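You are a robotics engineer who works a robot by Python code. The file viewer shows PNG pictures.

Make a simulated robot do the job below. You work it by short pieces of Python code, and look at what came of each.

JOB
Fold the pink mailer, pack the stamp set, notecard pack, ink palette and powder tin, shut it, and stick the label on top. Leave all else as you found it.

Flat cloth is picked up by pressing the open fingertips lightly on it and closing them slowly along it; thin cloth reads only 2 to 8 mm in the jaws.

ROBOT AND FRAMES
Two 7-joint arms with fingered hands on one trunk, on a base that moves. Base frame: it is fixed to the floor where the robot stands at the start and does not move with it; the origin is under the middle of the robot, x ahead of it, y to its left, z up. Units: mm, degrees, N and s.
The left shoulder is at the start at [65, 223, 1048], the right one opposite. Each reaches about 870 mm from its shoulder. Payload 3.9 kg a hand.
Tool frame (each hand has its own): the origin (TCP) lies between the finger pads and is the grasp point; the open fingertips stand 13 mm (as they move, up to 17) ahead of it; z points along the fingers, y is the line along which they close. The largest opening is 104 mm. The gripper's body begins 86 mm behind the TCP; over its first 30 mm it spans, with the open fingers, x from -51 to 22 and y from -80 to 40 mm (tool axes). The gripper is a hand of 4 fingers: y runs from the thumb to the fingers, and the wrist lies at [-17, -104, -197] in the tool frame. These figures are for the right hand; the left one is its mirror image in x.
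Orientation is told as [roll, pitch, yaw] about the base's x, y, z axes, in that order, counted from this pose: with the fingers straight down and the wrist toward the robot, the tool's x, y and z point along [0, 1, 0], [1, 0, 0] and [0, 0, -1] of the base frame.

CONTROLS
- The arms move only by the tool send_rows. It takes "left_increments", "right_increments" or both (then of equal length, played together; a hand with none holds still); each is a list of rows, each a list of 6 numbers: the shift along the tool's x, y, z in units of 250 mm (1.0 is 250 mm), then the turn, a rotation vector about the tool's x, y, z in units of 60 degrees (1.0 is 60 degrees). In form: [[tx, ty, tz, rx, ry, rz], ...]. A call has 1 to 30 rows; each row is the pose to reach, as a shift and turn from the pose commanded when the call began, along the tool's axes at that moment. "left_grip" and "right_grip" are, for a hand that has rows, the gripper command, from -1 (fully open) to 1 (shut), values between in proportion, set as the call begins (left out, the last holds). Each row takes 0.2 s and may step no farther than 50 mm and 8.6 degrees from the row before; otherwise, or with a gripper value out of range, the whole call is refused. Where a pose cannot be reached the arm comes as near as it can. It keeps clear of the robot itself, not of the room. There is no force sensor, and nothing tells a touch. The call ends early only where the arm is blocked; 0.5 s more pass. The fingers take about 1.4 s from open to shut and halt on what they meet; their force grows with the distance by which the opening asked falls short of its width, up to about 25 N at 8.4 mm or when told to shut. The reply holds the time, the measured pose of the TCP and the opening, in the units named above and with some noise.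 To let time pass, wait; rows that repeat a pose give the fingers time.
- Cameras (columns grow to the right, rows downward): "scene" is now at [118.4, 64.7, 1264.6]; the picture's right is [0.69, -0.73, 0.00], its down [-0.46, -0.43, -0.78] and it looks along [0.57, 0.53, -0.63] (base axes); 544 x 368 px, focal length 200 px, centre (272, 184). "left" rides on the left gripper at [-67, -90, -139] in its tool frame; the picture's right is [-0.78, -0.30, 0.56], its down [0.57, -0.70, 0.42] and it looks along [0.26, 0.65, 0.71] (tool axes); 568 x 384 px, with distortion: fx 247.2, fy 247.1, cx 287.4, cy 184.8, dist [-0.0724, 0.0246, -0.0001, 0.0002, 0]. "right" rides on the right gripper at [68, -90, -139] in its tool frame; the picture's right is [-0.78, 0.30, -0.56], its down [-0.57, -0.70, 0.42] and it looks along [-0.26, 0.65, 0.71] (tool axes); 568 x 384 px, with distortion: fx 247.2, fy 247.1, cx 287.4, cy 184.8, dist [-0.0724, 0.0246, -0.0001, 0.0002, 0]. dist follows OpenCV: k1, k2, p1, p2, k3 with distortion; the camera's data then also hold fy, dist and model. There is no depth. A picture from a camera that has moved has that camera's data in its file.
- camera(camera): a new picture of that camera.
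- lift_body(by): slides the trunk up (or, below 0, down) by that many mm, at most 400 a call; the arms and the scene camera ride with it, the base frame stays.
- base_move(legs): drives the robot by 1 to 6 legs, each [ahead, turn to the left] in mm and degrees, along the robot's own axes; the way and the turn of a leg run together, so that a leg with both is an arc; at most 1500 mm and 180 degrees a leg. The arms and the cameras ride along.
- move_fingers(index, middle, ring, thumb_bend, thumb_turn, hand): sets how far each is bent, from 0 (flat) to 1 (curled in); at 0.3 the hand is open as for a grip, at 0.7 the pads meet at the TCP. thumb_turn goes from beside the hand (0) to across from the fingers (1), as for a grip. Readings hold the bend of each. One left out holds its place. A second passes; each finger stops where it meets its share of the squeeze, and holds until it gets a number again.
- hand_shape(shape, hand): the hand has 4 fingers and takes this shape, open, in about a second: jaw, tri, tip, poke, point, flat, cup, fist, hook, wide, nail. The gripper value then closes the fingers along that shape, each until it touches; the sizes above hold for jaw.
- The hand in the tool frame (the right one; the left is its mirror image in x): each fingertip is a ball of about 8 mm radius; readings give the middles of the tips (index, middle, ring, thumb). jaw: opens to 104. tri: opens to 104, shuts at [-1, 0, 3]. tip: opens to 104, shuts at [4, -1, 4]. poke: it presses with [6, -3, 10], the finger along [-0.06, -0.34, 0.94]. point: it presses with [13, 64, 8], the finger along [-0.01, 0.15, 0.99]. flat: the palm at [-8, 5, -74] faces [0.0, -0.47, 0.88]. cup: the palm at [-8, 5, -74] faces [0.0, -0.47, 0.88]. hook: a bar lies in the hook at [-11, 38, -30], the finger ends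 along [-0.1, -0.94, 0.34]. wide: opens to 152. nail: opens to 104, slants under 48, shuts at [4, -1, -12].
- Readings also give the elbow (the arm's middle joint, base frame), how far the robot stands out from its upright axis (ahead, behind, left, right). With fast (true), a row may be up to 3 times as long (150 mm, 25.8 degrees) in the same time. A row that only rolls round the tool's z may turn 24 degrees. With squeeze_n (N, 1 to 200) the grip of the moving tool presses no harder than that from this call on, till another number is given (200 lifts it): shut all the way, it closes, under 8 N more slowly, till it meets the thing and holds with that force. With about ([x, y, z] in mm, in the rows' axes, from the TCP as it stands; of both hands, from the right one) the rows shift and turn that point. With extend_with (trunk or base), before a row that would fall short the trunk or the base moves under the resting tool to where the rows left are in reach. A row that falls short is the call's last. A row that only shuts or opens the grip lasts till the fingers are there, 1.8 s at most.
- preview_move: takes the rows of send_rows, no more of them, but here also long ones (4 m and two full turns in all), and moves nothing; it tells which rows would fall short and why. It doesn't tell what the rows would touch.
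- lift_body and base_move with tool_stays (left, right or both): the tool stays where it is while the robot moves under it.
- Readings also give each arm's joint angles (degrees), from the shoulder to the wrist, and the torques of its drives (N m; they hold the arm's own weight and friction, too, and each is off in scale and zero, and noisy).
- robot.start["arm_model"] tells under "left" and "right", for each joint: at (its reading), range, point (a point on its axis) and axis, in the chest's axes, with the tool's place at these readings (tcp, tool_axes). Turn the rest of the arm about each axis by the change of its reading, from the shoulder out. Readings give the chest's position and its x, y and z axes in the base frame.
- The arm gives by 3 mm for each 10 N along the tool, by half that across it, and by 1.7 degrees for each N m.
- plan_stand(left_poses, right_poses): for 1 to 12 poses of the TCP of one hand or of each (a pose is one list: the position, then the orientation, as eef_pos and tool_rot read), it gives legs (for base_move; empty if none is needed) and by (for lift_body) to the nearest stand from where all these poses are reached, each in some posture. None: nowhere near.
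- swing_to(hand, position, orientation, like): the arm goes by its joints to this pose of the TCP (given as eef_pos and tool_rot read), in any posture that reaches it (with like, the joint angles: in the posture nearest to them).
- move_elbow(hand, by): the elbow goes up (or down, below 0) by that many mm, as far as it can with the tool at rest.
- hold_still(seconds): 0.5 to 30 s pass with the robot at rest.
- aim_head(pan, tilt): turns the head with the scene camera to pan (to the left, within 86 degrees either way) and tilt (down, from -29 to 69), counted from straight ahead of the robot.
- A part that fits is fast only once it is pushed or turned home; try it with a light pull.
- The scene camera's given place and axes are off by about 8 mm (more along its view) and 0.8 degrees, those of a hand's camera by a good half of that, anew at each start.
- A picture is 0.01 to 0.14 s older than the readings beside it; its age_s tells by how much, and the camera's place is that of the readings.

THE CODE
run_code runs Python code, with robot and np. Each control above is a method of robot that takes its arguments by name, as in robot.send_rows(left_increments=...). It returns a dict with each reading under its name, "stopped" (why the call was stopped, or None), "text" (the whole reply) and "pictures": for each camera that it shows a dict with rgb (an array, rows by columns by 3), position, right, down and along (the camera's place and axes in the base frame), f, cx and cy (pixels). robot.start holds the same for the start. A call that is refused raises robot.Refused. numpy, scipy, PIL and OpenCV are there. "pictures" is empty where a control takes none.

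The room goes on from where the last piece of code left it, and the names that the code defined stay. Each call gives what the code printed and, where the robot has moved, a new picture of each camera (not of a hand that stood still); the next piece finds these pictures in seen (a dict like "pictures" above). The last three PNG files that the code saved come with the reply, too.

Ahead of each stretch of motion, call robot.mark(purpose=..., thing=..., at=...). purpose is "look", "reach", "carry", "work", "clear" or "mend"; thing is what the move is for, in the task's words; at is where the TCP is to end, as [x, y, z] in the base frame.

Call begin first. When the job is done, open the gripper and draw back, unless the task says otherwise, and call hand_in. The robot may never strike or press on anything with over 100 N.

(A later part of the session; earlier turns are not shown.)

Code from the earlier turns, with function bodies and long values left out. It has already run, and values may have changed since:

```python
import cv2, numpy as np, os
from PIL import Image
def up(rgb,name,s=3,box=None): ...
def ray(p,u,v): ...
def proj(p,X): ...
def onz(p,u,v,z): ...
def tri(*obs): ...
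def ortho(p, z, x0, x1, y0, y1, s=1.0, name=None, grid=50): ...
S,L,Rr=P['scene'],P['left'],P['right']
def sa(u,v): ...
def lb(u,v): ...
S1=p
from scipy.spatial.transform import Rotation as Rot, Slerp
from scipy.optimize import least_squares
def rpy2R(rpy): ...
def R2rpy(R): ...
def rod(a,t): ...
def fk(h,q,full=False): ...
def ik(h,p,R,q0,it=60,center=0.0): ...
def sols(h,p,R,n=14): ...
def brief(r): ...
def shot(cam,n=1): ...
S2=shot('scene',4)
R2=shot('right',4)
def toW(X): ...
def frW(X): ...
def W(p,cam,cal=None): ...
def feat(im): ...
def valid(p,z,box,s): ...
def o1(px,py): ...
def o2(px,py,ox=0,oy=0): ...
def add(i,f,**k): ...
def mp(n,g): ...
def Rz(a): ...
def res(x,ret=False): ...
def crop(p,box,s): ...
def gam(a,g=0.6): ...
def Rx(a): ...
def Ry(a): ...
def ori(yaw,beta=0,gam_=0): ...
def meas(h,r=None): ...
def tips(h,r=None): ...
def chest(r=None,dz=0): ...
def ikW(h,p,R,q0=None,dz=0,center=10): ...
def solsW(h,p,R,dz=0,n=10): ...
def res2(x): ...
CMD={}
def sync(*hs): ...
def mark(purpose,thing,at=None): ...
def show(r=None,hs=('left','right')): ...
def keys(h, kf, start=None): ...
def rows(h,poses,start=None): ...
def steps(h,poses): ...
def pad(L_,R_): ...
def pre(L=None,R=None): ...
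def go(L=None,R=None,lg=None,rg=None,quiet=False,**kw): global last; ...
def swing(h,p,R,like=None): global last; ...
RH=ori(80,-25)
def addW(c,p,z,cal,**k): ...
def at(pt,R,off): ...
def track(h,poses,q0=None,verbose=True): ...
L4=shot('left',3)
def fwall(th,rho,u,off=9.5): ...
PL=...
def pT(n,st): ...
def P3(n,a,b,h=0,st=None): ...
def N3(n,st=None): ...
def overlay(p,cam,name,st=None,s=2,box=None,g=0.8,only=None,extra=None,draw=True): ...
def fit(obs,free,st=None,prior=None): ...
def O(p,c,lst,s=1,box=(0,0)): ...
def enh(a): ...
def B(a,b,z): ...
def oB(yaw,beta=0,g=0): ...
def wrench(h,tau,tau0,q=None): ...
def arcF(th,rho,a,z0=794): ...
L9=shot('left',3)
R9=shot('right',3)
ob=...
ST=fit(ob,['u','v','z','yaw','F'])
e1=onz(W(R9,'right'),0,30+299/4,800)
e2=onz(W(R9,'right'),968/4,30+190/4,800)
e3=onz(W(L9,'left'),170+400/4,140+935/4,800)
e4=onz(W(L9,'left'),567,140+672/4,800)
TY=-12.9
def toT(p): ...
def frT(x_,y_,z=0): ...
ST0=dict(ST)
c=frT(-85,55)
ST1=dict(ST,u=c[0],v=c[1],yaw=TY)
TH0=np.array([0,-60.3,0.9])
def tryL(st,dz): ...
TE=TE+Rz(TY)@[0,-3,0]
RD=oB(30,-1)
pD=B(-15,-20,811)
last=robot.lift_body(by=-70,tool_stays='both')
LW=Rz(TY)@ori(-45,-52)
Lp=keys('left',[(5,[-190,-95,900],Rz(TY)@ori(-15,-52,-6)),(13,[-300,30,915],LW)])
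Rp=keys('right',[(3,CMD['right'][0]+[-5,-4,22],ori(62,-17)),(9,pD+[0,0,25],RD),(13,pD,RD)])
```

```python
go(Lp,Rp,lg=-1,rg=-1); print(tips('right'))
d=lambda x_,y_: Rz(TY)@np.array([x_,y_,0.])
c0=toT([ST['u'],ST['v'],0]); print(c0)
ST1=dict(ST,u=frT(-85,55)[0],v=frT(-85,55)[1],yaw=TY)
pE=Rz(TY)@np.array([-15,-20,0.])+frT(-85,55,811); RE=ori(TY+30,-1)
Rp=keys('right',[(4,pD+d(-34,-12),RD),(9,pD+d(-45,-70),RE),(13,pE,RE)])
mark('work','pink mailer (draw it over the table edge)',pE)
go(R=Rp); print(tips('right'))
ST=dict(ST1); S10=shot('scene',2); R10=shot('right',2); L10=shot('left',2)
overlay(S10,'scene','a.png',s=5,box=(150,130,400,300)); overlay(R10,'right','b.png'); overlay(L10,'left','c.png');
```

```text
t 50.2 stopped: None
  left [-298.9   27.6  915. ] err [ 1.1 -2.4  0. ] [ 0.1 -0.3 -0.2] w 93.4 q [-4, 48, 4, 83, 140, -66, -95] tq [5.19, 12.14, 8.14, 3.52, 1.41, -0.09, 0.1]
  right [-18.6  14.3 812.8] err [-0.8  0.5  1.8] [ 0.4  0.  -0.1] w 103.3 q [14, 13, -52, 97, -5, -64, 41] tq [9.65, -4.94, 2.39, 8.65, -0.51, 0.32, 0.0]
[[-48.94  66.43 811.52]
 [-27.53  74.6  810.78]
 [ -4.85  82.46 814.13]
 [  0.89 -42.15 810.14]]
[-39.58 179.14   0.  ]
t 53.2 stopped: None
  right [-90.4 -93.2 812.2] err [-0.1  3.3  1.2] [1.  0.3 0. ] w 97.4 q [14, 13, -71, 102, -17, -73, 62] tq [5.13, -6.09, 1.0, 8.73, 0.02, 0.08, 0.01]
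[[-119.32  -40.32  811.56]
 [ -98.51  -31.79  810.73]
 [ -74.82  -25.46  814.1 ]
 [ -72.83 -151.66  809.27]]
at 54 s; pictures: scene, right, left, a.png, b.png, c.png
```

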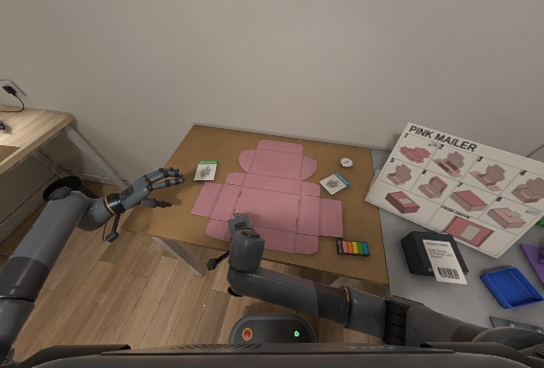

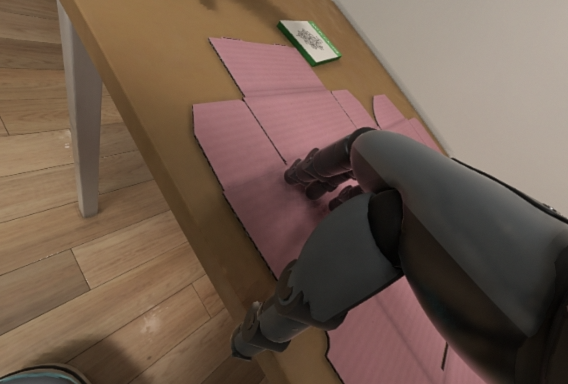

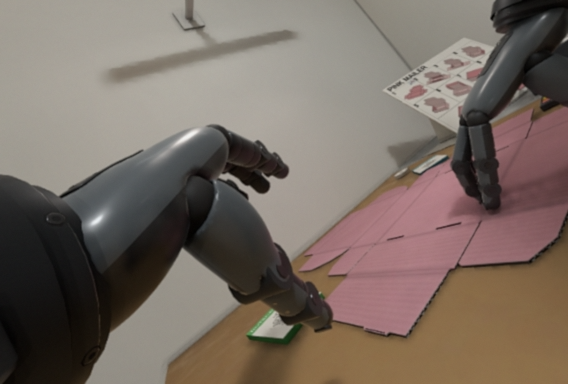

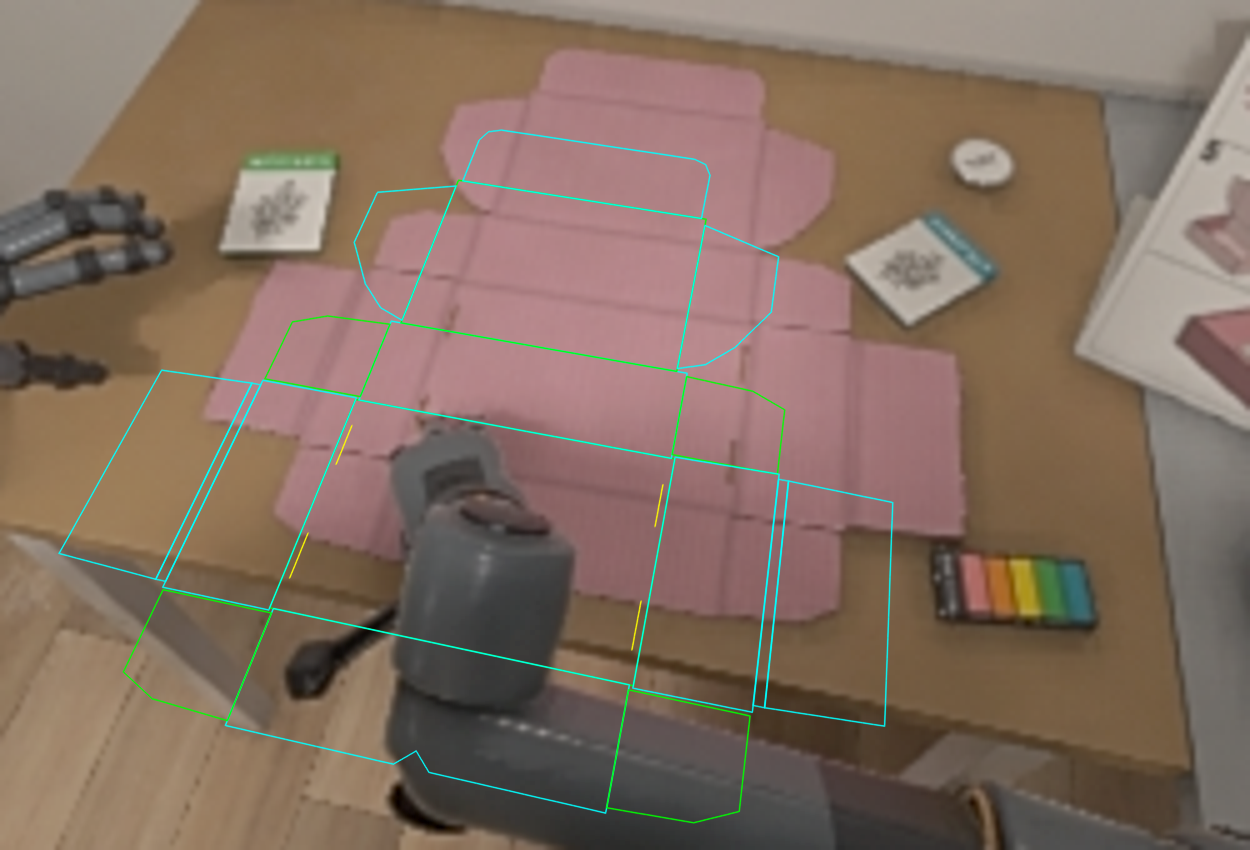

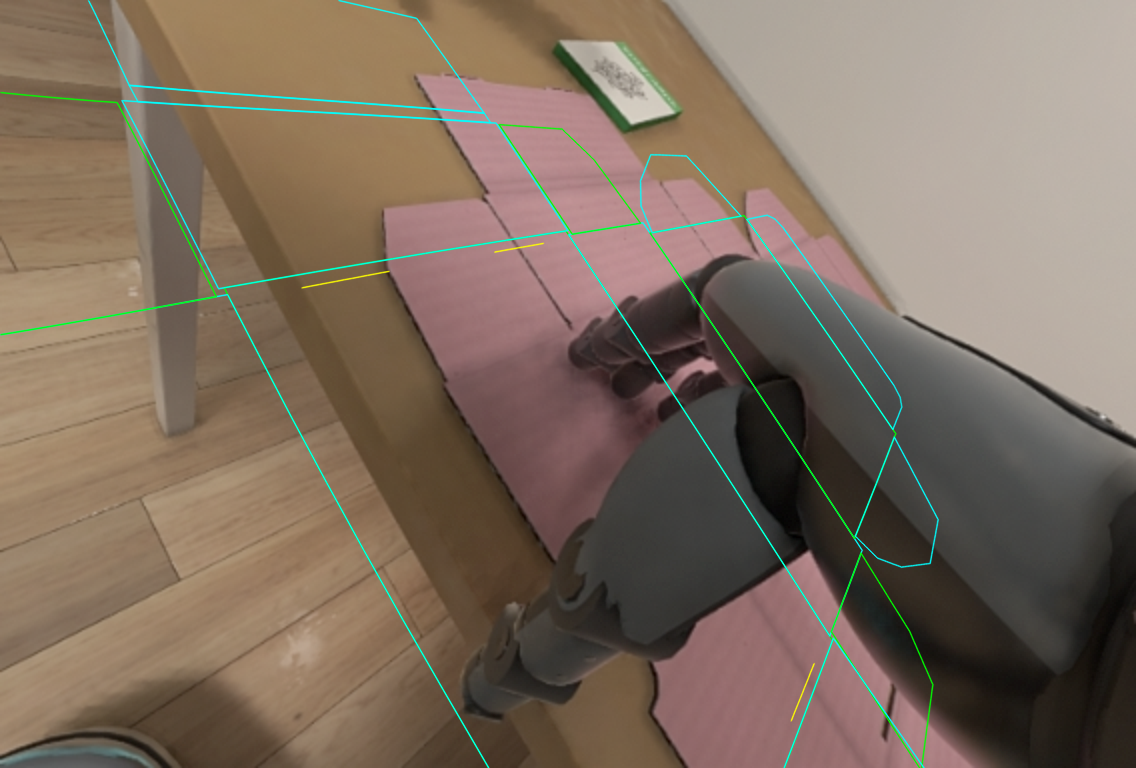

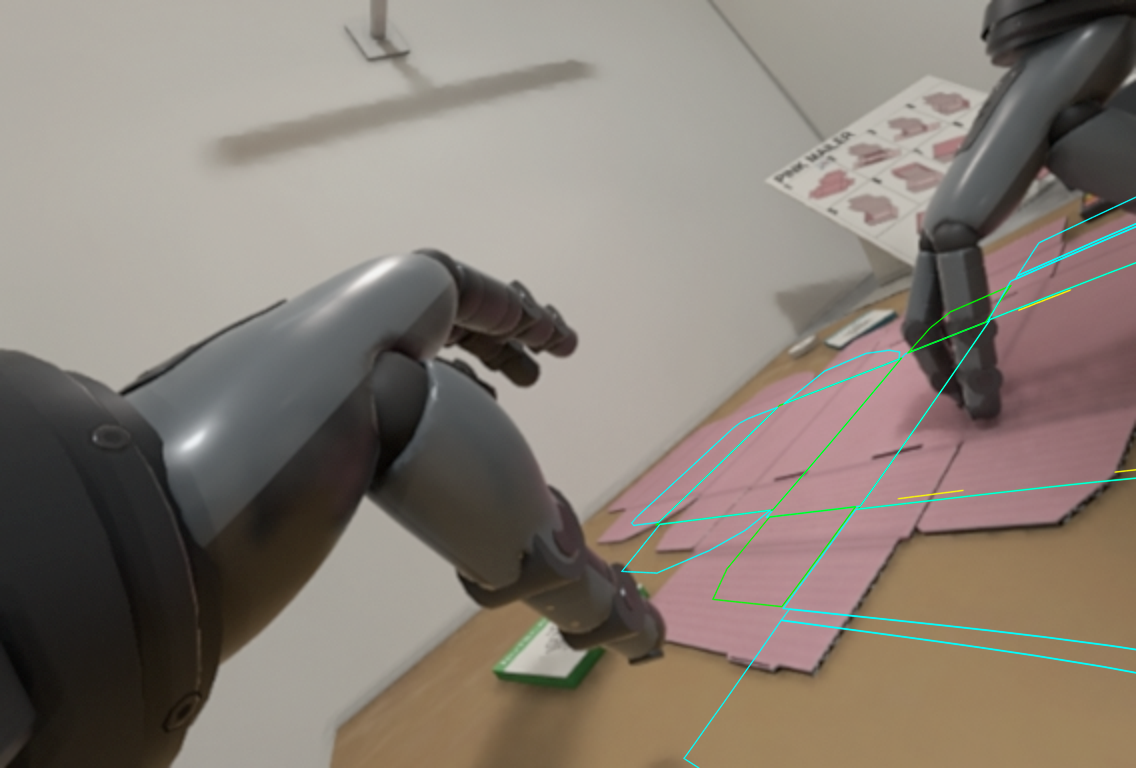

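```python
ST=dict(ST0)
ob=O(R10,'right',[('iL',(-272.5,-73.3),(417,74)),('eFL',(-193,-135),(385,209)),('F',(-117.5,-151.3),(445,381)),('B',(-119,-80.5),(572,327)),('F',(11,-151.3),(651,712))],2)
ob+=O(L10,'left',[('iL',(-272.5,-73.3),(815,670)),('B',(-115,-58),(921,447)),('B',(-115,-26),(873,457)),('B',(-115,26),(806,473)),('B',(-115,58),(775,480)),('B',(-119,-80.5),(960,442)),('eFL',(-193,-135),(1062,520))],2)
ST=fit(ob,['u','v','z','yaw']); ST['z']=803
FREE=[('right',[91.3,41.3,-51.8,97.4,-115.1,100.2,-112.1],[17.6,3.5,9.5,-1.7,-0.16,-0.26,0.03]),('right',[5,23,-17,101,79,-68,-67],[11.38,0.94,4.26,10.59,0.33,0.3,0.02]),('right',[8,19,-19,87,80,-64,-78],[12.25,-0.26,3.52,10.6,0.39,0.2,0.03]),('right',[15,18,-26,94,74,-61,-60],[13.23,-0.89,4.54,11.15,0.23,0.4,-0.01]),
('left',[-15.2,52.1,47.8,137.5,70.5,-99.1,13.4],[2.6,11.1,6.8,1.35,-1.08,1.0,0]),('left',[-44,10,-6,106,128,-39,-129],[-2.04,1.75,0.52,4.81,1.25,-0.94,0.09]),('left',[-39,20,-10,116,127,-25,-118],[-0.3,2.36,1.6,5.1,1.06,-0.7,0.07]),('left',[-40,-1,-4,98,149,-36,-143],[-0.87,-0.5,-0.52,4.72,1.37,-1.45,0.02]),('left',[-44,7,-10,120,149,-18,-137],[-1.13,-0.38,-0.08,5.3,1.37,-1.51,0.01]),('left',[-4,48,4,83,140,-66,-95],[5.19,12.14,8.14,3.52,1.41,-0.09,0.1])]
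def greg(h,q):
    pp,RR,pts,axs=fk(h,q,True); wr=pp+RR@np.array([-17 if h=='right' else 17,-104,-197.]); up_=np.array([0,0,1.])
    cols=[]
    for X,n in((pts[2],3),(pts[3],3),(pts[4],4),(wr,5),(wr+RR@np.array([0,60,80.]),7)):
        c=(np.cross(axs,X-pts)/1000)@up_; c[n:]=0; cols.append(c)
    return np.array(cols).T
def gfit():
    global GP
    def f(x):
        r=[]
        for h,q,t in FREE:
            k=0 if h=='left' else 1
            r+=list(((greg(h,q)@x[:5])*(1+x[5+7*k:12+7*k])+x[19+7*k:26+7*k]-t)/np.array([.5,.5,.4,.4,.12,.12,.05]))
        return np.r_[r,x[5:19]/0.06,x[19:]/np.tile([.5,.5,.4,.4,.12,.12,.05],2),x[:5]/100]
    s=least_squares(f,np.r_[np.ones(5)*8,np.zeros(28)]); GP=s.x; print('gravity fit',GP[:5],np.std(s.fun).round(2))
def force(h,r=None):
    r=r or last; q=r[h+'_joint angles']; k=0 if h=='left' else 1
    d=(np.array(r[h+'_joint torques'])-GP[19+7*k:26+7*k])/(1+GP[5+7*k:12+7*k])-greg(h,q)@GP[:5]
    pp,RR,pts,axs=fk(h,q,True); J=np.cross(axs,pp-pts)/1000; w=1/np.array([.5,.5,.4,.4,.2,.2,.2])
    return (chest(r)[1]@np.linalg.lstsq(J*w[:,None],d*w,rcond=None)[0]).round(1)
def free(*hs):
    for h in hs: FREE.append((h,last[h+'_joint angles'],last[h+'_joint torques']))
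    gfit()
gfit(); print('force applied by hands',force('left'),force('right'))
def show(r=None,hs=('left','right')):
    r=r or last
    print('t',r['t'],'stopped:',r['stopped'])
    for h in hs:
        p,R=meas(h,r); e=p-CMD[h][0]; er=np.degrees(Rot.from_matrix(R@CMD[h][1].T).as_rotvec())
        print(' ',h,p.round(1),'err',e.round(1),er.round(1),'w',r[h+'_gripper_width'],'q',np.round(r[h+'_joint angles']).astype(int).tolist(),'F',force(h,r))
im=ortho(W(S10,'scene'),803,-350,400,-220,300,1.7,None,50); Image.fromarray(im).save('a.png')
overlay(L10,'left','b.png',s=4,box=(230,130,568,370),draw=False);
```

```text
{'u': (2.8, 0.5), 'v': (30.0, 0.7), 'z': (803.6, 0.4), 'yaw': (-11.6, 0.2)} res [-1.5, 0.4, -2.1, 0.2, 0.4, 1.9, -0.5, 0.5, 0.3, -1.5, -2.3, 0.3, 0.8, -0.7, -0.2, -0.0, 0.8, -0.7, -0.1, -0.5, 0.7, -0.9, -1.5, 0.3]
gravity fit [ 63.62 -11.85  19.38   4.43  15.07] 0.94
force applied by hands [-0.6 -1.2  0.1] [-1.6 -4.4 -5.9]
at 54 s; pictures: a.png, b.png
```

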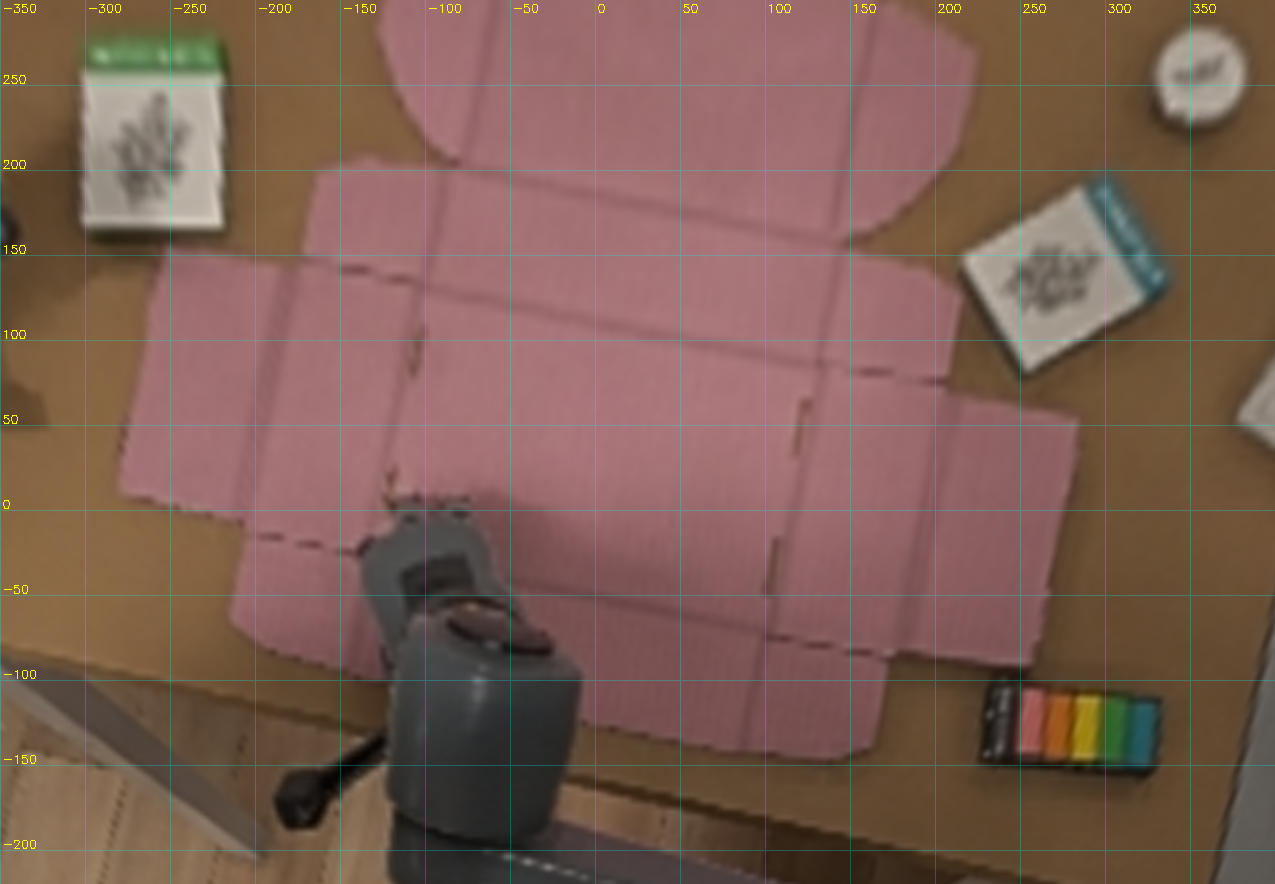

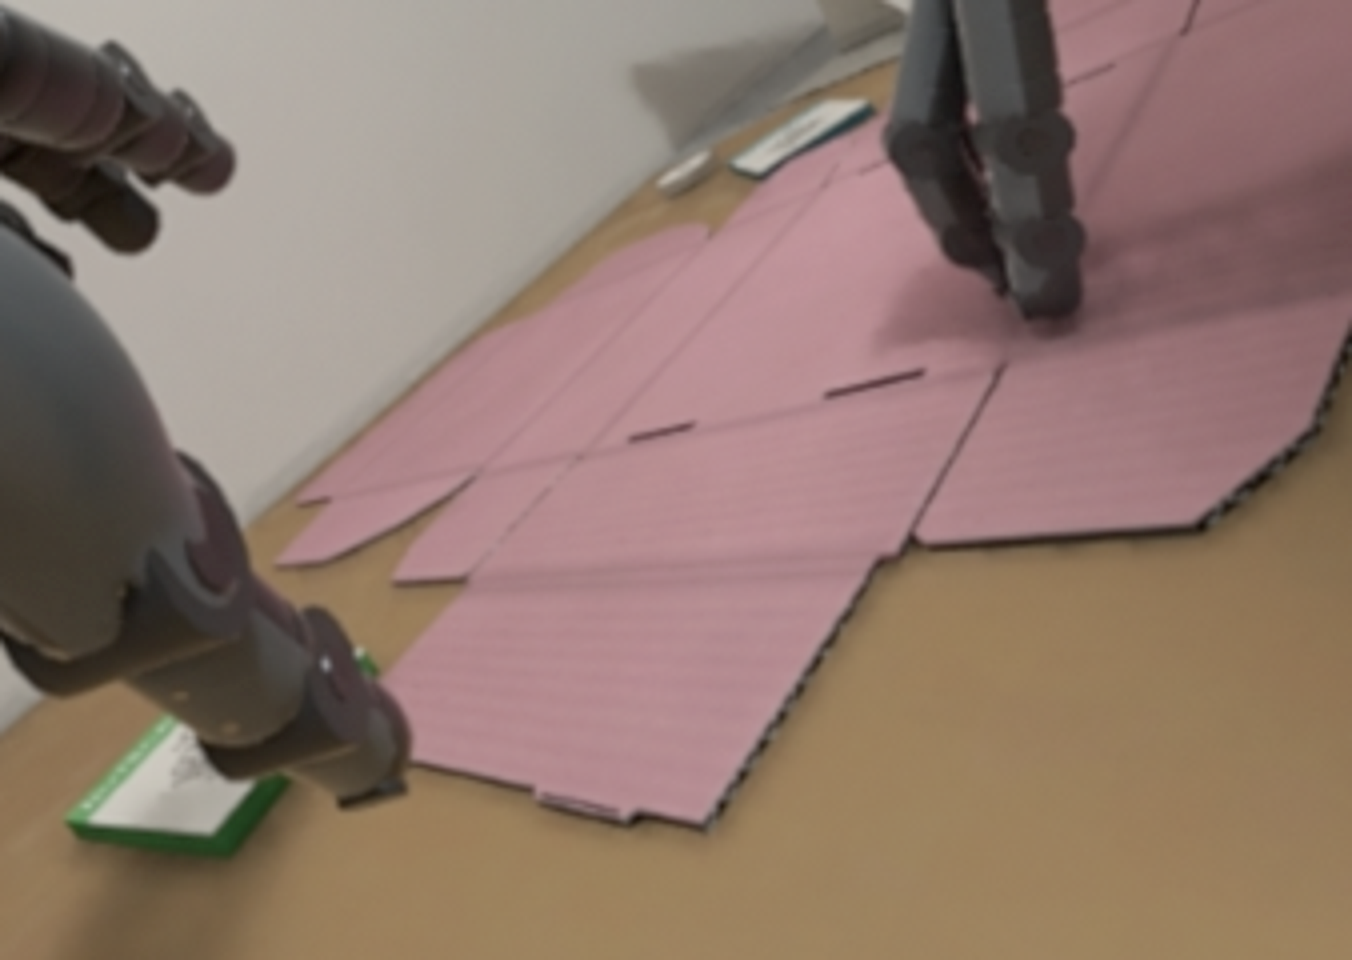

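```python
def tile(lst,name,s=8):
    ims=[]
    for p,cam,X,r_ in lst:
        uv=proj(W(p,cam),X); b=(int(uv[0]-r_),int(uv[1]-r_),int(uv[0]-r_)+2*r_,int(uv[1]-r_)+2*r_); print(cam,b,'scale',400/(2*r_))
        ims.append(gam(crop(p,b,400/(2*r_)),0.75)[:400,:400])
    while len(ims)%3: ims.append(np.zeros((400,400,3),np.uint8))
    Image.fromarray(np.vstack([np.hstack(ims[i:i+3]) for i in range(0,len(ims),3)])).save(name)
NC=[-255,215,810]; PA=[270,-130,810]; SS=[265,135,808]; TN=[345,245,810]
tile([(R10,'right',NC,40),(L10,'left',NC,40),(R2,'right',NC,40),(S2,'scene',PA,25),(L,'left',PA,20),(S1,'scene',PA,20),(S2,'scene',SS,20),(S1,'scene',SS,25),(S,'scene',SS,20)],'a.png')
tile([(S2,'scene',TN,10),(S,'scene',TN,10),(L10,'left',TN,20),(L4,'left',PA,50),(S10,'scene',SS,20),(L10,'left',SS,25)],'b.png')
```

```text
right (271, 0, 351, 80) scale 5.0
left (242, 274, 322, 354) scale 5.0
right (82, 121, 162, 201) scale 5.0
scene (325, 220, 375, 270) scale 8.0
left (232, 31, 272, 71) scale 10.0
scene (96, 76, 136, 116) scale 10.0
scene (312, 161, 352, 201) scale 10.0
scene (11, 95, 61, 145) scale 8.0
scene (270, 111, 310, 151) scale 10.0
scene (335, 151, 355, 171) scale 20.0
scene (265, 112, 285, 132) scale 20.0
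left (381, 153, 421, 193) scale 10.0
left (461, 6, 561, 106) scale 4.0
scene (311, 162, 351, 202) scale 10.0
left (402, 140, 452, 190) scale 8.0
at 54 s; pictures: a.png, b.png
```

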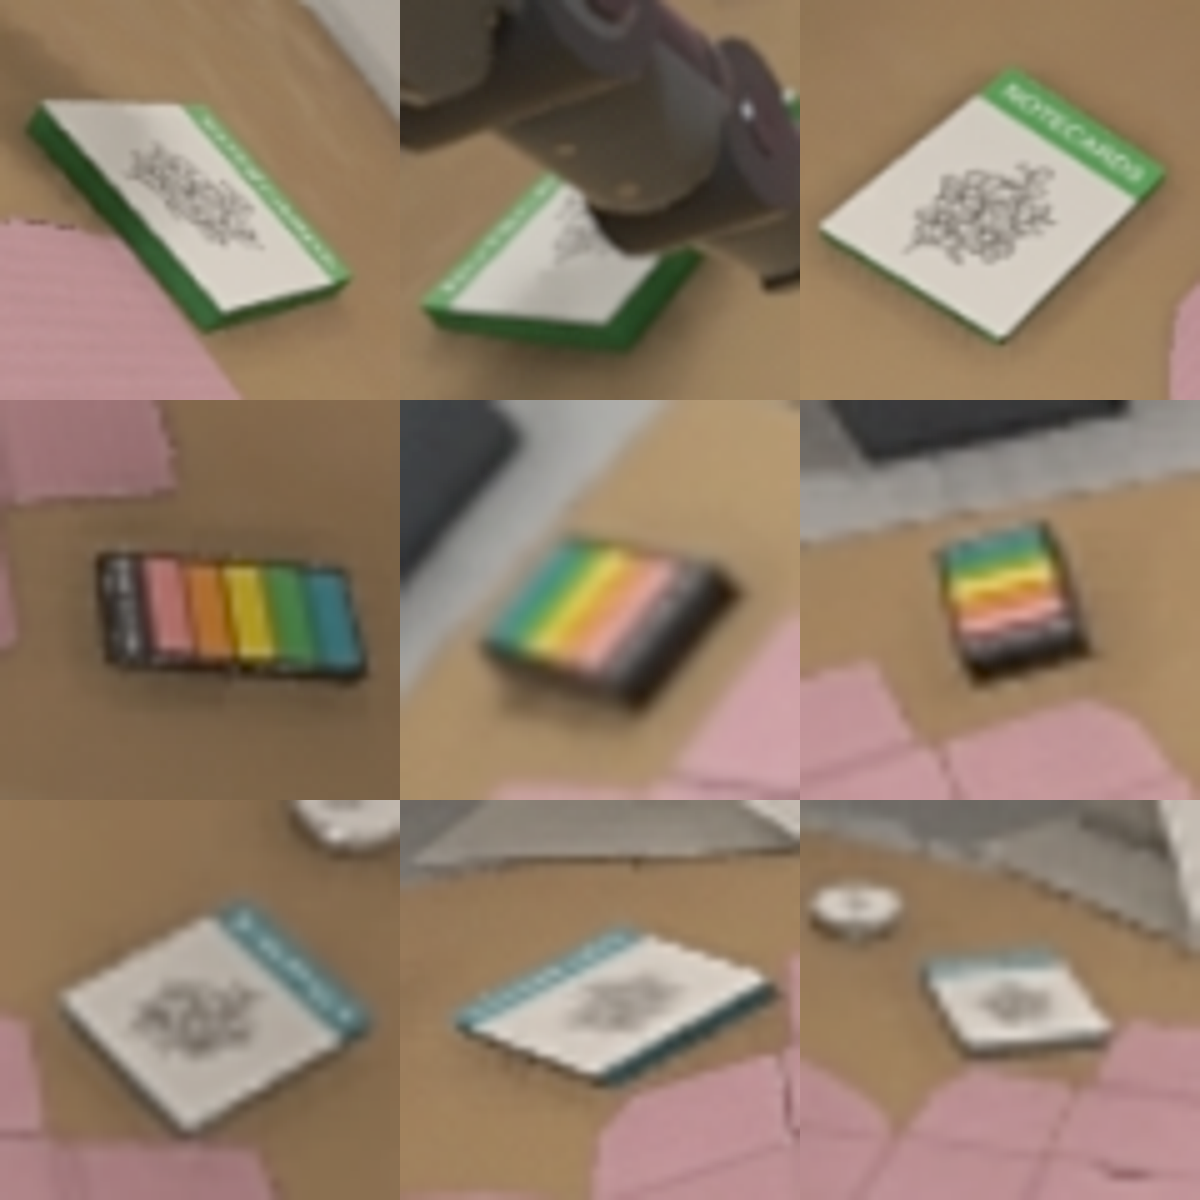

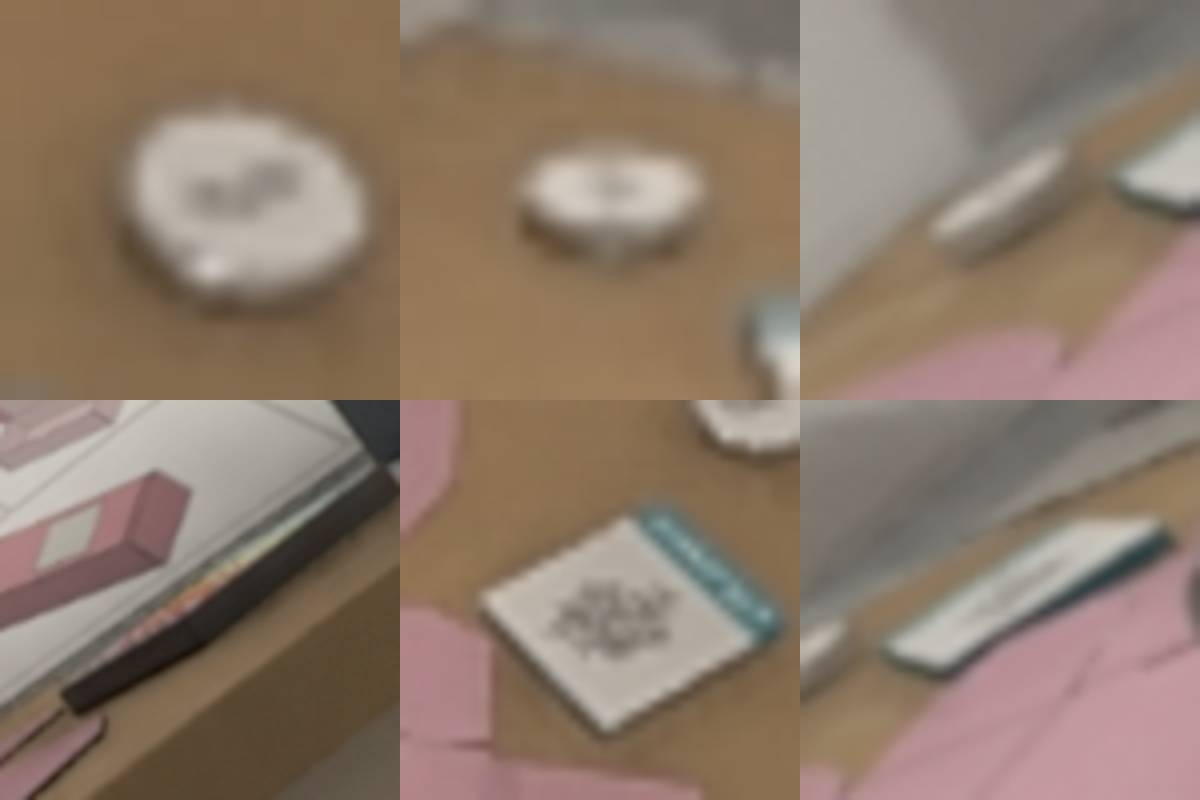

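```python
def px(p,cam,b,s,u,v,ox=0,oy=0): return (W(p,cam),b[0]+(u-ox+.5)/s-.5,b[1]+(v-oy+.5)/s-.5)
a=lambda u,v:px(R10,'right',(271,0),5,u,v); b_=lambda u,v:px(L10,'left',(242,274),5,u,v,400); c_=lambda u,v:px(R2,'right',(82,121),5,u,v,800)
print('NC',tri(a(42,100),b_(608,324),c_(820,229)),tri(a(226,312),c_(1002,339)),tri(a(353,279),c_(1166,171)),tri(a(206,107),b_(423,305),c_(1010,66)),'bottom',onz(*a(209,333),800),onz(*b_(630,351),800))
d_=lambda u,v:px(S2,'scene',(325,220),8,u,v,0,400); e_=lambda u,v:px(L,'left',(232,31),10,u,v,400,400); f_=lambda u,v:px(L4,'left',(461,6),4,u,v,0,400)
print('PA',tri(d_(98,552),f_(61,691)),tri(d_(110,668),f_(190,615)),tri(d_(368,682),f_(382,464)),[onz(*d_(*k),815).round() for k in((98,552),(110,668),(368,682),(354,568))],onz(*f_(76,716),800))
g_=lambda u,v:px(S10,'scene',(311,162),10,u,v,400,400); h_=lambda u,v:px(L10,'left',(402,140),8,u,v,800,400)
print('SS',tri(g_(481,598),h_(938,669)),tri(g_(607,731),h_(1160,521)),[onz(*g_(*k),810).round() for k in((481,598),(607,731),(789,626),(656,503))])
print('TN',tri(px(S2,'scene',(335,151),20,245,195),px(S,'scene',(265,112),20,610,187,400),px(L10,'left',(381,153),10,1000,192,800)))
NCp=np.array([[-295,162],[-214,160],[-213,268],[-294,270]]); PAp=np.array([[222,-110],[221,-160],[324,-166],[326,-116]]); SSp=np.array([[211,137],[250,73],[333,123],[293,187]])
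def stT(nx,ny,ph):
    c=frT(nx,ny)-Rz(TY+ph)@np.array([201,76.5,0]); return dict(ST,u=c[0],v=c[1],yaw=TY+ph,oR=0)
n0=toT(P3('B',201,76.5)); ph0=ST['yaw']-TY; print(n0,ph0)
KS=[(n0[0],n0[1],ph0),(135,n0[1]-1,4.5),(108,253,6.5),(106,200,3.5),(108,131.5,0)]
def clear(st):
    pts=np.vstack([np.linspace(P3(n,*Pl[i],0,st),P3(n,*Pl[(i+1)%len(Pl)],0,st),25)[:,:2] for n,Pl in PL.items() for i in range(len(Pl))])
    return [round(min(-cv2.pointPolygonTest(Q.astype(np.float32),tuple(map(float,p)),True) for p in pts)) for Q in(NCp,PAp,SSp)]
for i in range(len(KS)-1):
    for f in(0,.33,.66): k=np.array(KS[i])*(1-f)+f*np.array(KS[i+1]); st=stT(*k); print(k.round(),clear(st),P3('B',-210,86,0,st).round())
```

```text
NC (array([-294.7,  162.7,  811.1]), [1.1, 1.0, 0.5]) (array([-214.8,  162.5,  811.8]), [1.3, 1.3]) (array([-214.7,  272.1,  811.5]), [1.3, 1.3]) (array([-294.4,  272.7,  811.4]), [1.3, 1.4, 1.9]) bottom [-215.84  172.11  800.  ] [-292.34  166.82  800.  ]
PA (array([ 229. , -105.9,  813.5]), [0.1, 0.1]) (array([ 222.9, -151.9,  813.3]), [1.0, 1.0]) (array([ 322.4, -158.6,  813. ]), [1.9, 1.9]) [array([ 228., -106.,  815.]), array([ 223., -153.,  815.]), array([ 322., -161.,  815.]), array([ 331., -115.,  815.])] [256.9  -86.87 800.  ]
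SS (array([213.4, 143.8, 809.6]), [0.6, 0.6]) (array([251.3,  77.8, 810.4]), [1.4, 1.4]) [array([213., 143., 810.]), array([251.,  76., 810.]), array([336., 126., 810.]), array([296., 192., 810.])]
TN (array([350.5, 246.5, 814.8]), [1.1, 1.5, 0.7])
[161.72 260.17 803.  ] 1.3199885041122634
[162. 260.   1.] [4, 15, 0] [-186.  156.  803.]
[153. 260.   2.] [12, 17, 8] [-196.  151.  803.]
[144. 260.   3.] [19, 20, 15] [-206.  145.  803.]
[135. 259.   4.] [18, 22, 15] [-216.  139.  803.]
[126. 257.   5.] [8, 22, 16] [-226.  134.  803.]
[117. 255.   6.] [-1, 22, 18] [-236.  130.  803.]
[108. 253.   6.] [-10, 24, 23] [-246.  125.  803.]
[107. 236.   6.] [-4, 15, 40] [-250.  115.  803.]
[107. 218.   5.] [5, 19, 58] [-253.  105.  803.]
[106. 200.   4.] [14, 23, 72] [-257.   95.  803.]
[107. 177.   2.] [14, 26, 68] [-259.   81.  803.]
[107. 155.   1.] [14, 27, 65] [-262.   67.  803.]
at 54 s; pictures: none, as the robot has not moved
```

```python
PAp=np.array([[228,-106],[223,-153],[323,-160],[329,-114]]); SSp=np.array([[213,143],[251,77],[336,126],[296,192]]); NCp=np.array([[-295,163],[-214,162],[-214,272],[-294,273]])
KS=[(n0[0],n0[1],ph0),(125,255,3.2),(123,200,2),(126,131.5,0)]
for i in range(len(KS)-1):
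    for f in(0,.33,.66): k=np.array(KS[i])*(1-f)+f*np.array(KS[i+1]); st=stT(*k); print(k.round(),clear(st),P3('B',-207,85,0,st).round())
print(clear(stT(*KS[-1])))
LH=oB(-15,-18); RHk=oB(20,-18)
def thL(a,b,z,st=None): p=P3('B',a,b,0,st); p[2]=z; return at(p,LH,TH0)
def thR(a,b,z,st=None): p=P3('B',a,b,0,st); p[2]=z; return at(p,RHk,TH0)
Lp=keys('left',[(7,thL(-215,85,860),oB(-22,-24)),(11,thL(-209,91,830),LH),(15,thL(-209,91,807.5),LH)])
Rp=keys('right',[(2,CMD['right'][0]+[4,4,35],RE),(7,thR(130,30,865),oB(22,-14)),(11,thR(205,91,832),RHk),(15,thR(205,91,808.5),RHk)])
pre(Lp,Rp);
```

```text
[162. 260.   1.] [6, 12, 5] [-183.  155.  803.]
[150. 258.   2.] [10, 12, 15] [-196.  152.  803.]
[137. 257.   3.] [14, 13, 24] [-209.  148.  803.]
[125. 255.   3.] [8, 15, 25] [-223.  145.  803.]
[124. 237.   3.] [7, 10, 43] [-227.  130.  803.]
[124. 219.   2.] [6, 12, 58] [-231.  115.  803.]
[123. 200.   2.] [16, 14, 52] [-235.  100.  803.]
[124. 177.   1.] [33, 15, 49] [-238.   82.  803.]
[125. 155.   1.] [34, 15, 46] [-241.   65.  803.]
[32, 15, 43]
steps {'left': (np.float64(49.4), np.float64(5.3)), 'right': (np.float64(74.8), np.float64(2.9))} 15
every row is in reach
left fingertips at the last pose, as now bent (base frame): [[504.0, 624.0, 842.0], [481.0, 625.0, 841.0], [457.0, 626.0, 844.0], [488.0, 511.0, 807.0]]
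right fingertips at the last pose, as now bent (base frame): [[820.0, 692.0, 843.0], [839.0, 705.0, 842.0], [859.0, 718.0, 846.0], [892.0, 602.0, 808.0]]
at 56 s; pictures: scene, right
```

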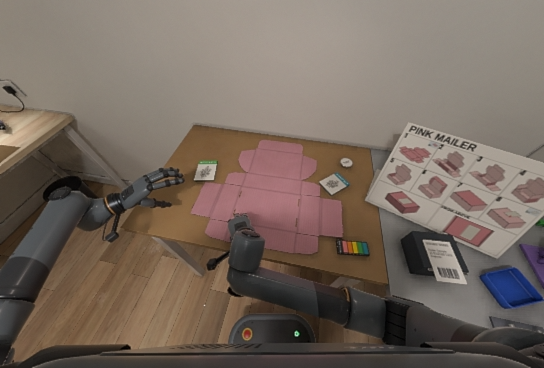

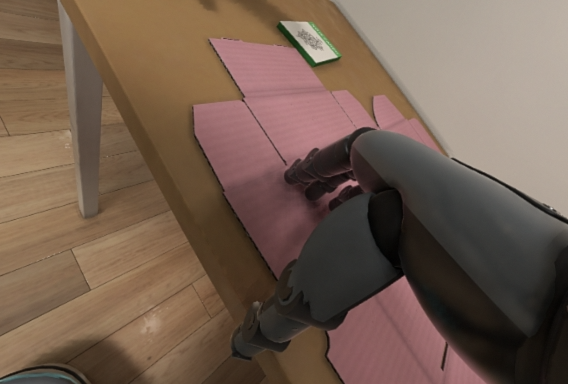

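```python
def flow(h,wps,start=None,w=7.0,n=None):
    # wps: (position, rotation or None, mm per row)
    p,R=start or CMD[h]; kf=[]; t=0; ts=[]
    for k in wps:
        Rn=R if k[1] is None else k[1]; v=k[2] if len(k)>2 else 30
        t+=max(1,int(np.ceil(max(np.linalg.norm(np.array(k[0])-p)/v,np.degrees(Rot.from_matrix(R.T@Rn).magnitude())/w))))
        kf.append([t,k[0],Rn]); p,R=np.array(k[0],float),Rn
    if n and n>t:
        for k in kf: k[0]=int(round(k[0]*n/t))
    return keys(h,kf,start)
Rp=flow('right',[(CMD['right'][0]+[4,4,35],RE,18),(thR(150,45,865),oB(22,-14),34),(thR(205,91,832),RHk,22),(thR(205,91,808.5),RHk,7)])
Lp=flow('left',[(thL(-215,85,860),oB(-22,-24)),(thL(-209,91,830),LH,10),(thL(-209,91,807.5),LH,7)],n=len(Rp))
mark('mend','pink mailer (hook the side flaps to draw it to the table edge)',Rp[-1][0])
go(Lp,Rp); print(tips('left'),tips('right'),last['left_fingertips'])
```

```text
t 60.5 stopped: None
  left [-159.7  214.1  828.5] err [-1.5  2.   1.5] [-0.2  0.1 -0.2] w 93.4 q [31, 38, -46, 76, 37, -23, 16] F [ 0.1 -5.  -1.3]
  right [213.1 135.2 828.5] err [-0.5  0.8  0.5] [-0.1 -0.2  0.2] w 103.9 q [14, 38, -40, 92, -2, -34, 51] F [-0.5 -0.6 -2. ]
[[-123.46  259.66  843.97]
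 [-143.02  270.84  842.97]
 [-165.36  280.95  845.26]
 [-185.75  163.4   809.46]] [[192.49 189.72 844.02]
 [214.68 194.14 843.49]
 [238.79 197.14 846.93]
 [221.42  77.93 808.96]] [[-11.8, 59.0, 2.7], [10.7, 59.8, 4.0], [35.2, 59.5, 1.5], [0.4, -60.1, 0.7]]
at 61 s; pictures: scene, right, left
```

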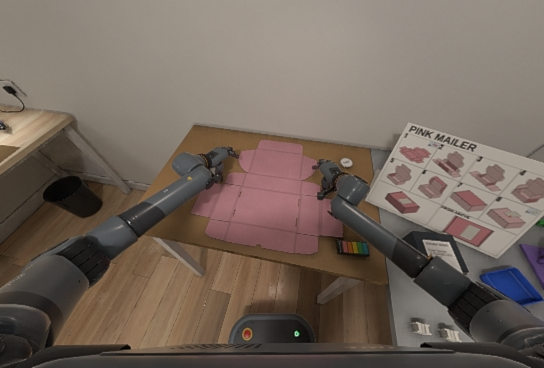

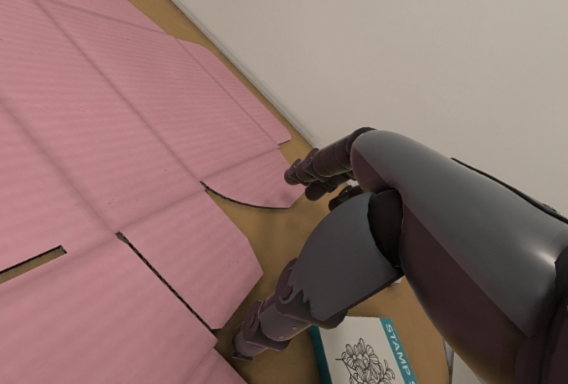

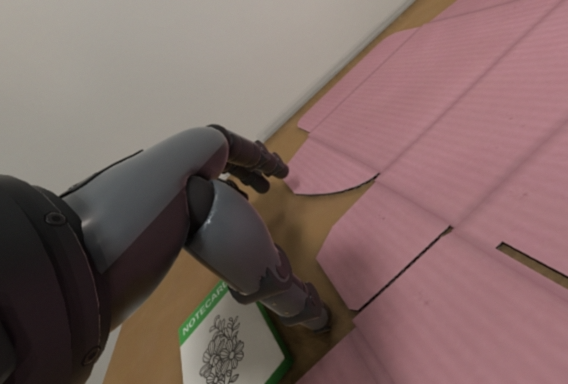

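```python
sts=[stT(*k) for k in KS]
ts=[2,6,11,17]
Lp=keys('left',[(t,thL(-209,85,808,s_),LH) for t,s_ in zip(ts,sts)])
Rp=keys('right',[(t,thR(200,85.5,809,s_),RHk) for t,s_ in zip(ts,sts)])
mark('work','pink mailer (draw it over the table edge)',Rp[-1][0])
go(Lp,Rp)
ST=dict(sts[-1]); S11=shot('scene',2); R11=shot('right',2); L11=shot('left',2)
overlay(S11,'scene','a.png',s=5,box=(150,130,400,300)); overlay(R11,'right','b.png'); overlay(L11,'left','c.png');
```

```text
t 64.6 stopped: None
  left [-222.2   99.8  828.2] err [-1.5  1.9  0.7] [-0.2  0.1 -0. ] w 90.0 q [7, 52, -36, 100, 30, -22, 20] F [-0.  -1.6 -0.7]
  right [145.3  12.4 828.3] err [ 1.2 -0.1 -0.2] [0.1 0.  0.1] w 100.1 q [-4, 34, -42, 111, -22, -43, 56] F [ 0.7 -5.   2.6]
at 65 s; pictures: scene, right, left, a.png, b.png, c.png
```

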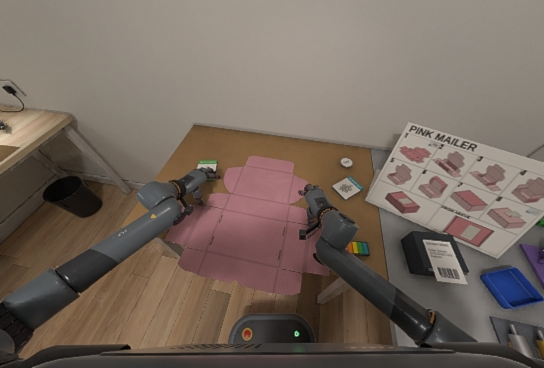

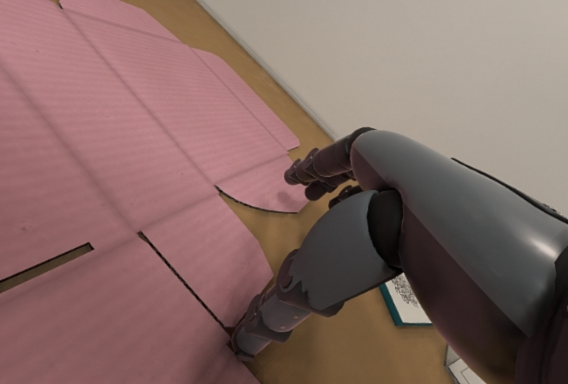

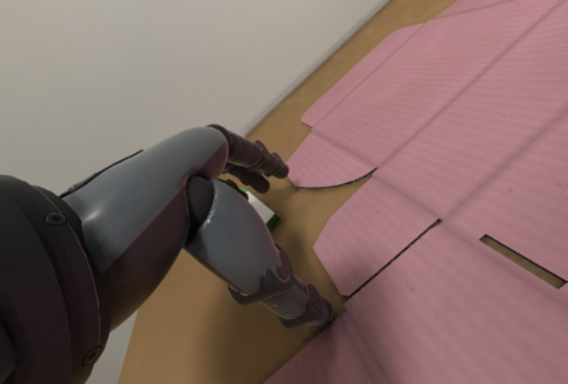

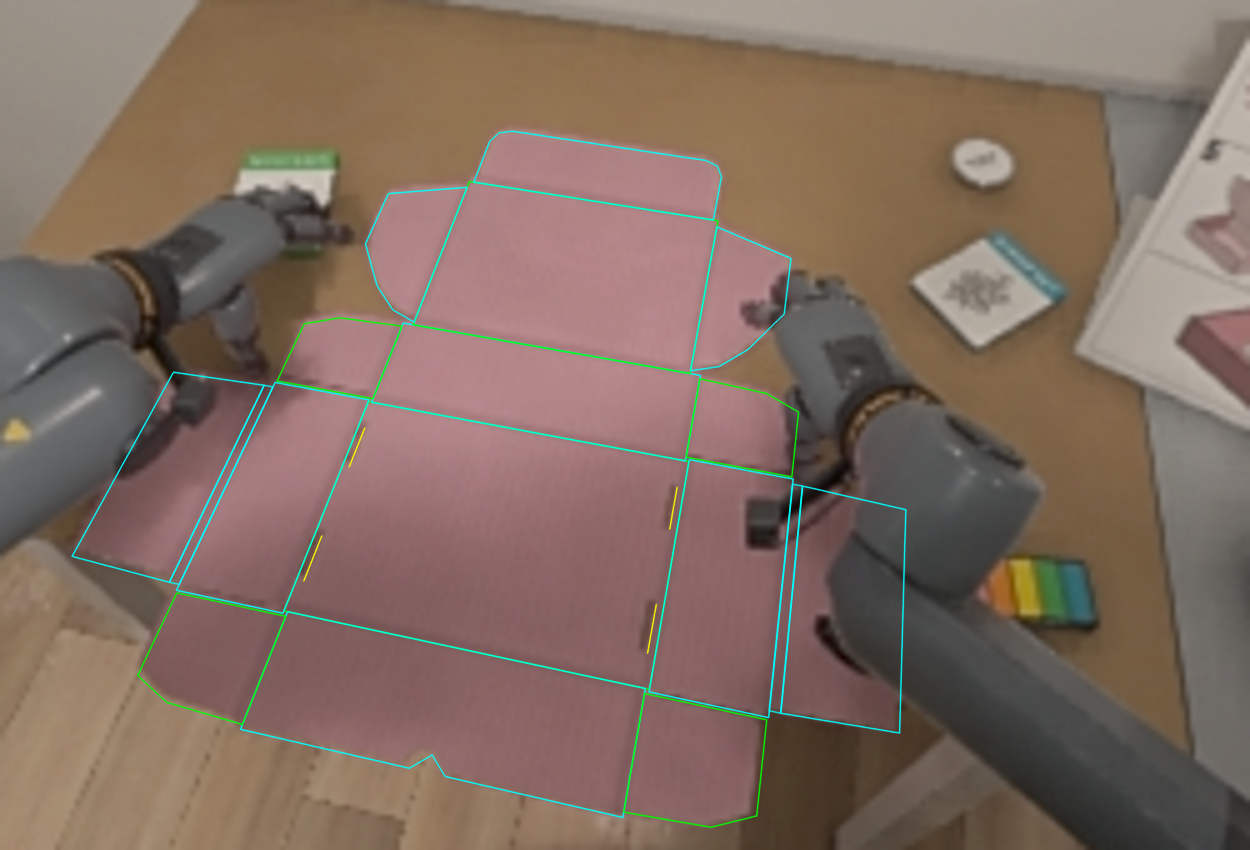

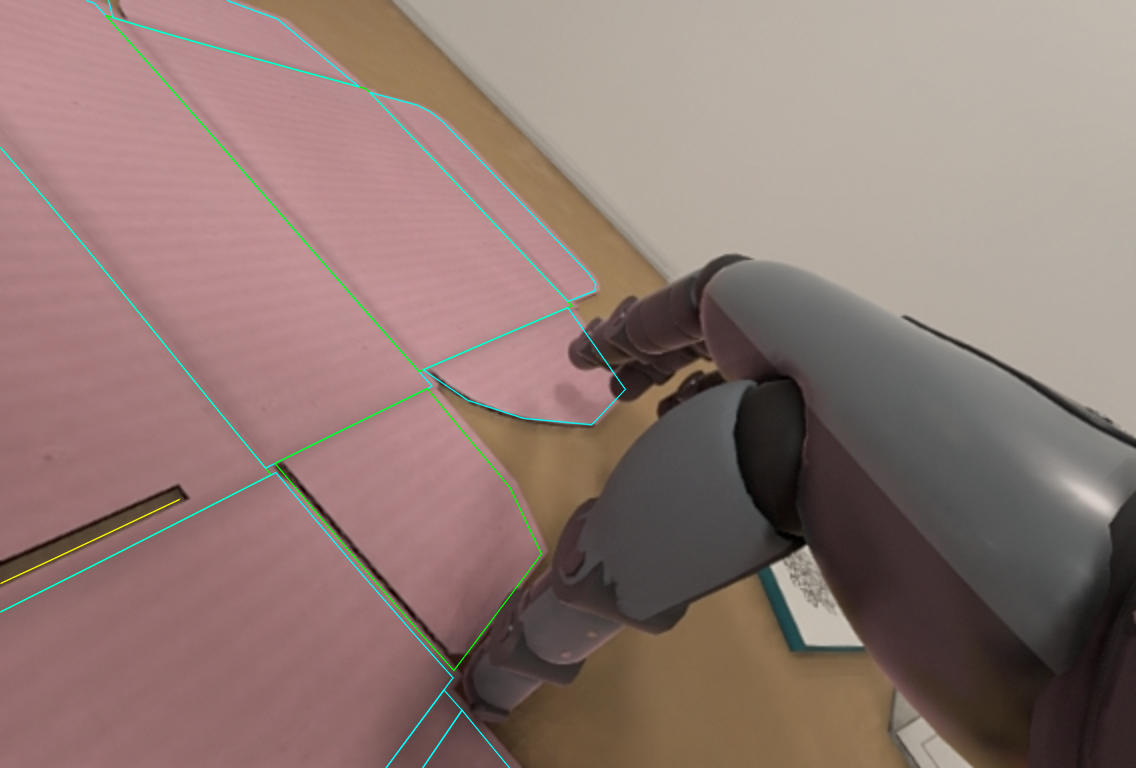

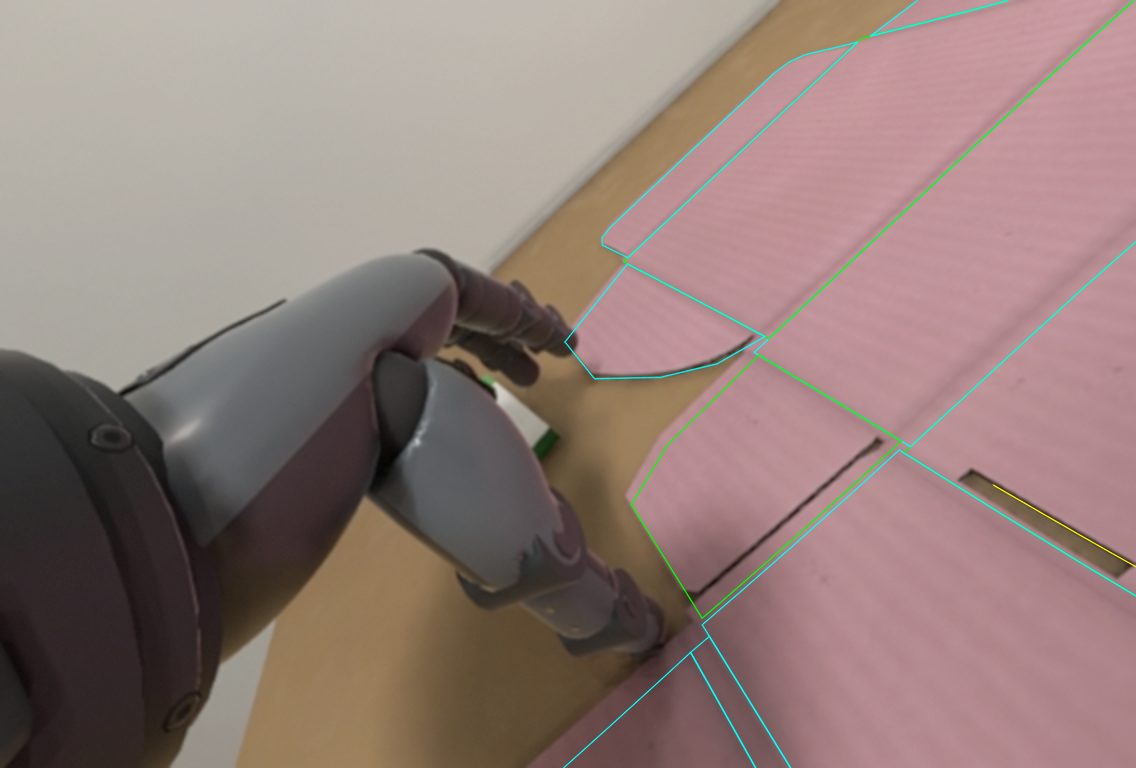

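```python
ob=O(R11,'right',[('B',(115,58),(183,492)),('B',(119,80.5),(280,464)),('eKR',(193,135),(547,553)),('dR',(174,221),(597,425))],2)
ob+=O(L11,'left',[('B',(-115,58),(966,475)),('B',(-115,26),(1124,569)),('B',(-119,80.5),(880,440)),('eKL',(-193,135),(625,496)),('dL',(-174,221),(588,377))],2)
ob+=O(S11,'scene',[('B',(115,-42),(646,628)),('B',(115,42),(669,506)),('B',(-115,-42),(308,553)),('B',(-115,42),(353,442))],5,(150,130))
ST=fit(ob,['u','v','z','yaw']); ST['z']=803; print(toT([ST['u'],ST['v'],0]))
q=W(R11,'right'); q2=dict(q,position=q['position']+[67.8,122.8,0])
print('then',onz(q2,385,318,810),onz(q2,316,325,810),' now',onz(q,402,324,810))
print([onz(W(S11,'scene'),150+u/5,130+v/5,810).round() for u,v in((910,283),(978,347),(1067,294),(996,230))])
```

```text
{'u': (-62.8, 0.3), 'v': (-78.1, 0.3), 'z': (802.9, 0.6), 'yaw': (-13.8, 0.1)} res [1.2, -0.7, -1.1, -0.2, -2.6, -0.6, -1.6, 0.2, -0.2, -0.2, 0.3, 0.9, 1.0, -0.5, -0.5, -1.3, 1.9, -2.6, 0.3, -0.9, 0.5, -0.3, 0.7, -0.9, 0.9, -0.6]
[-77.22  59.03   0.  ]
then [343.96 166.07 810.  ] [266.08 112.94 810.  ]  now [302.28  52.58 810.  ]
[array([262., 115., 810.]), array([301.,  53., 810.]), array([385., 102., 810.]), array([345., 168., 810.])]
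at 65 s; pictures: none, as the robot has not moved
```

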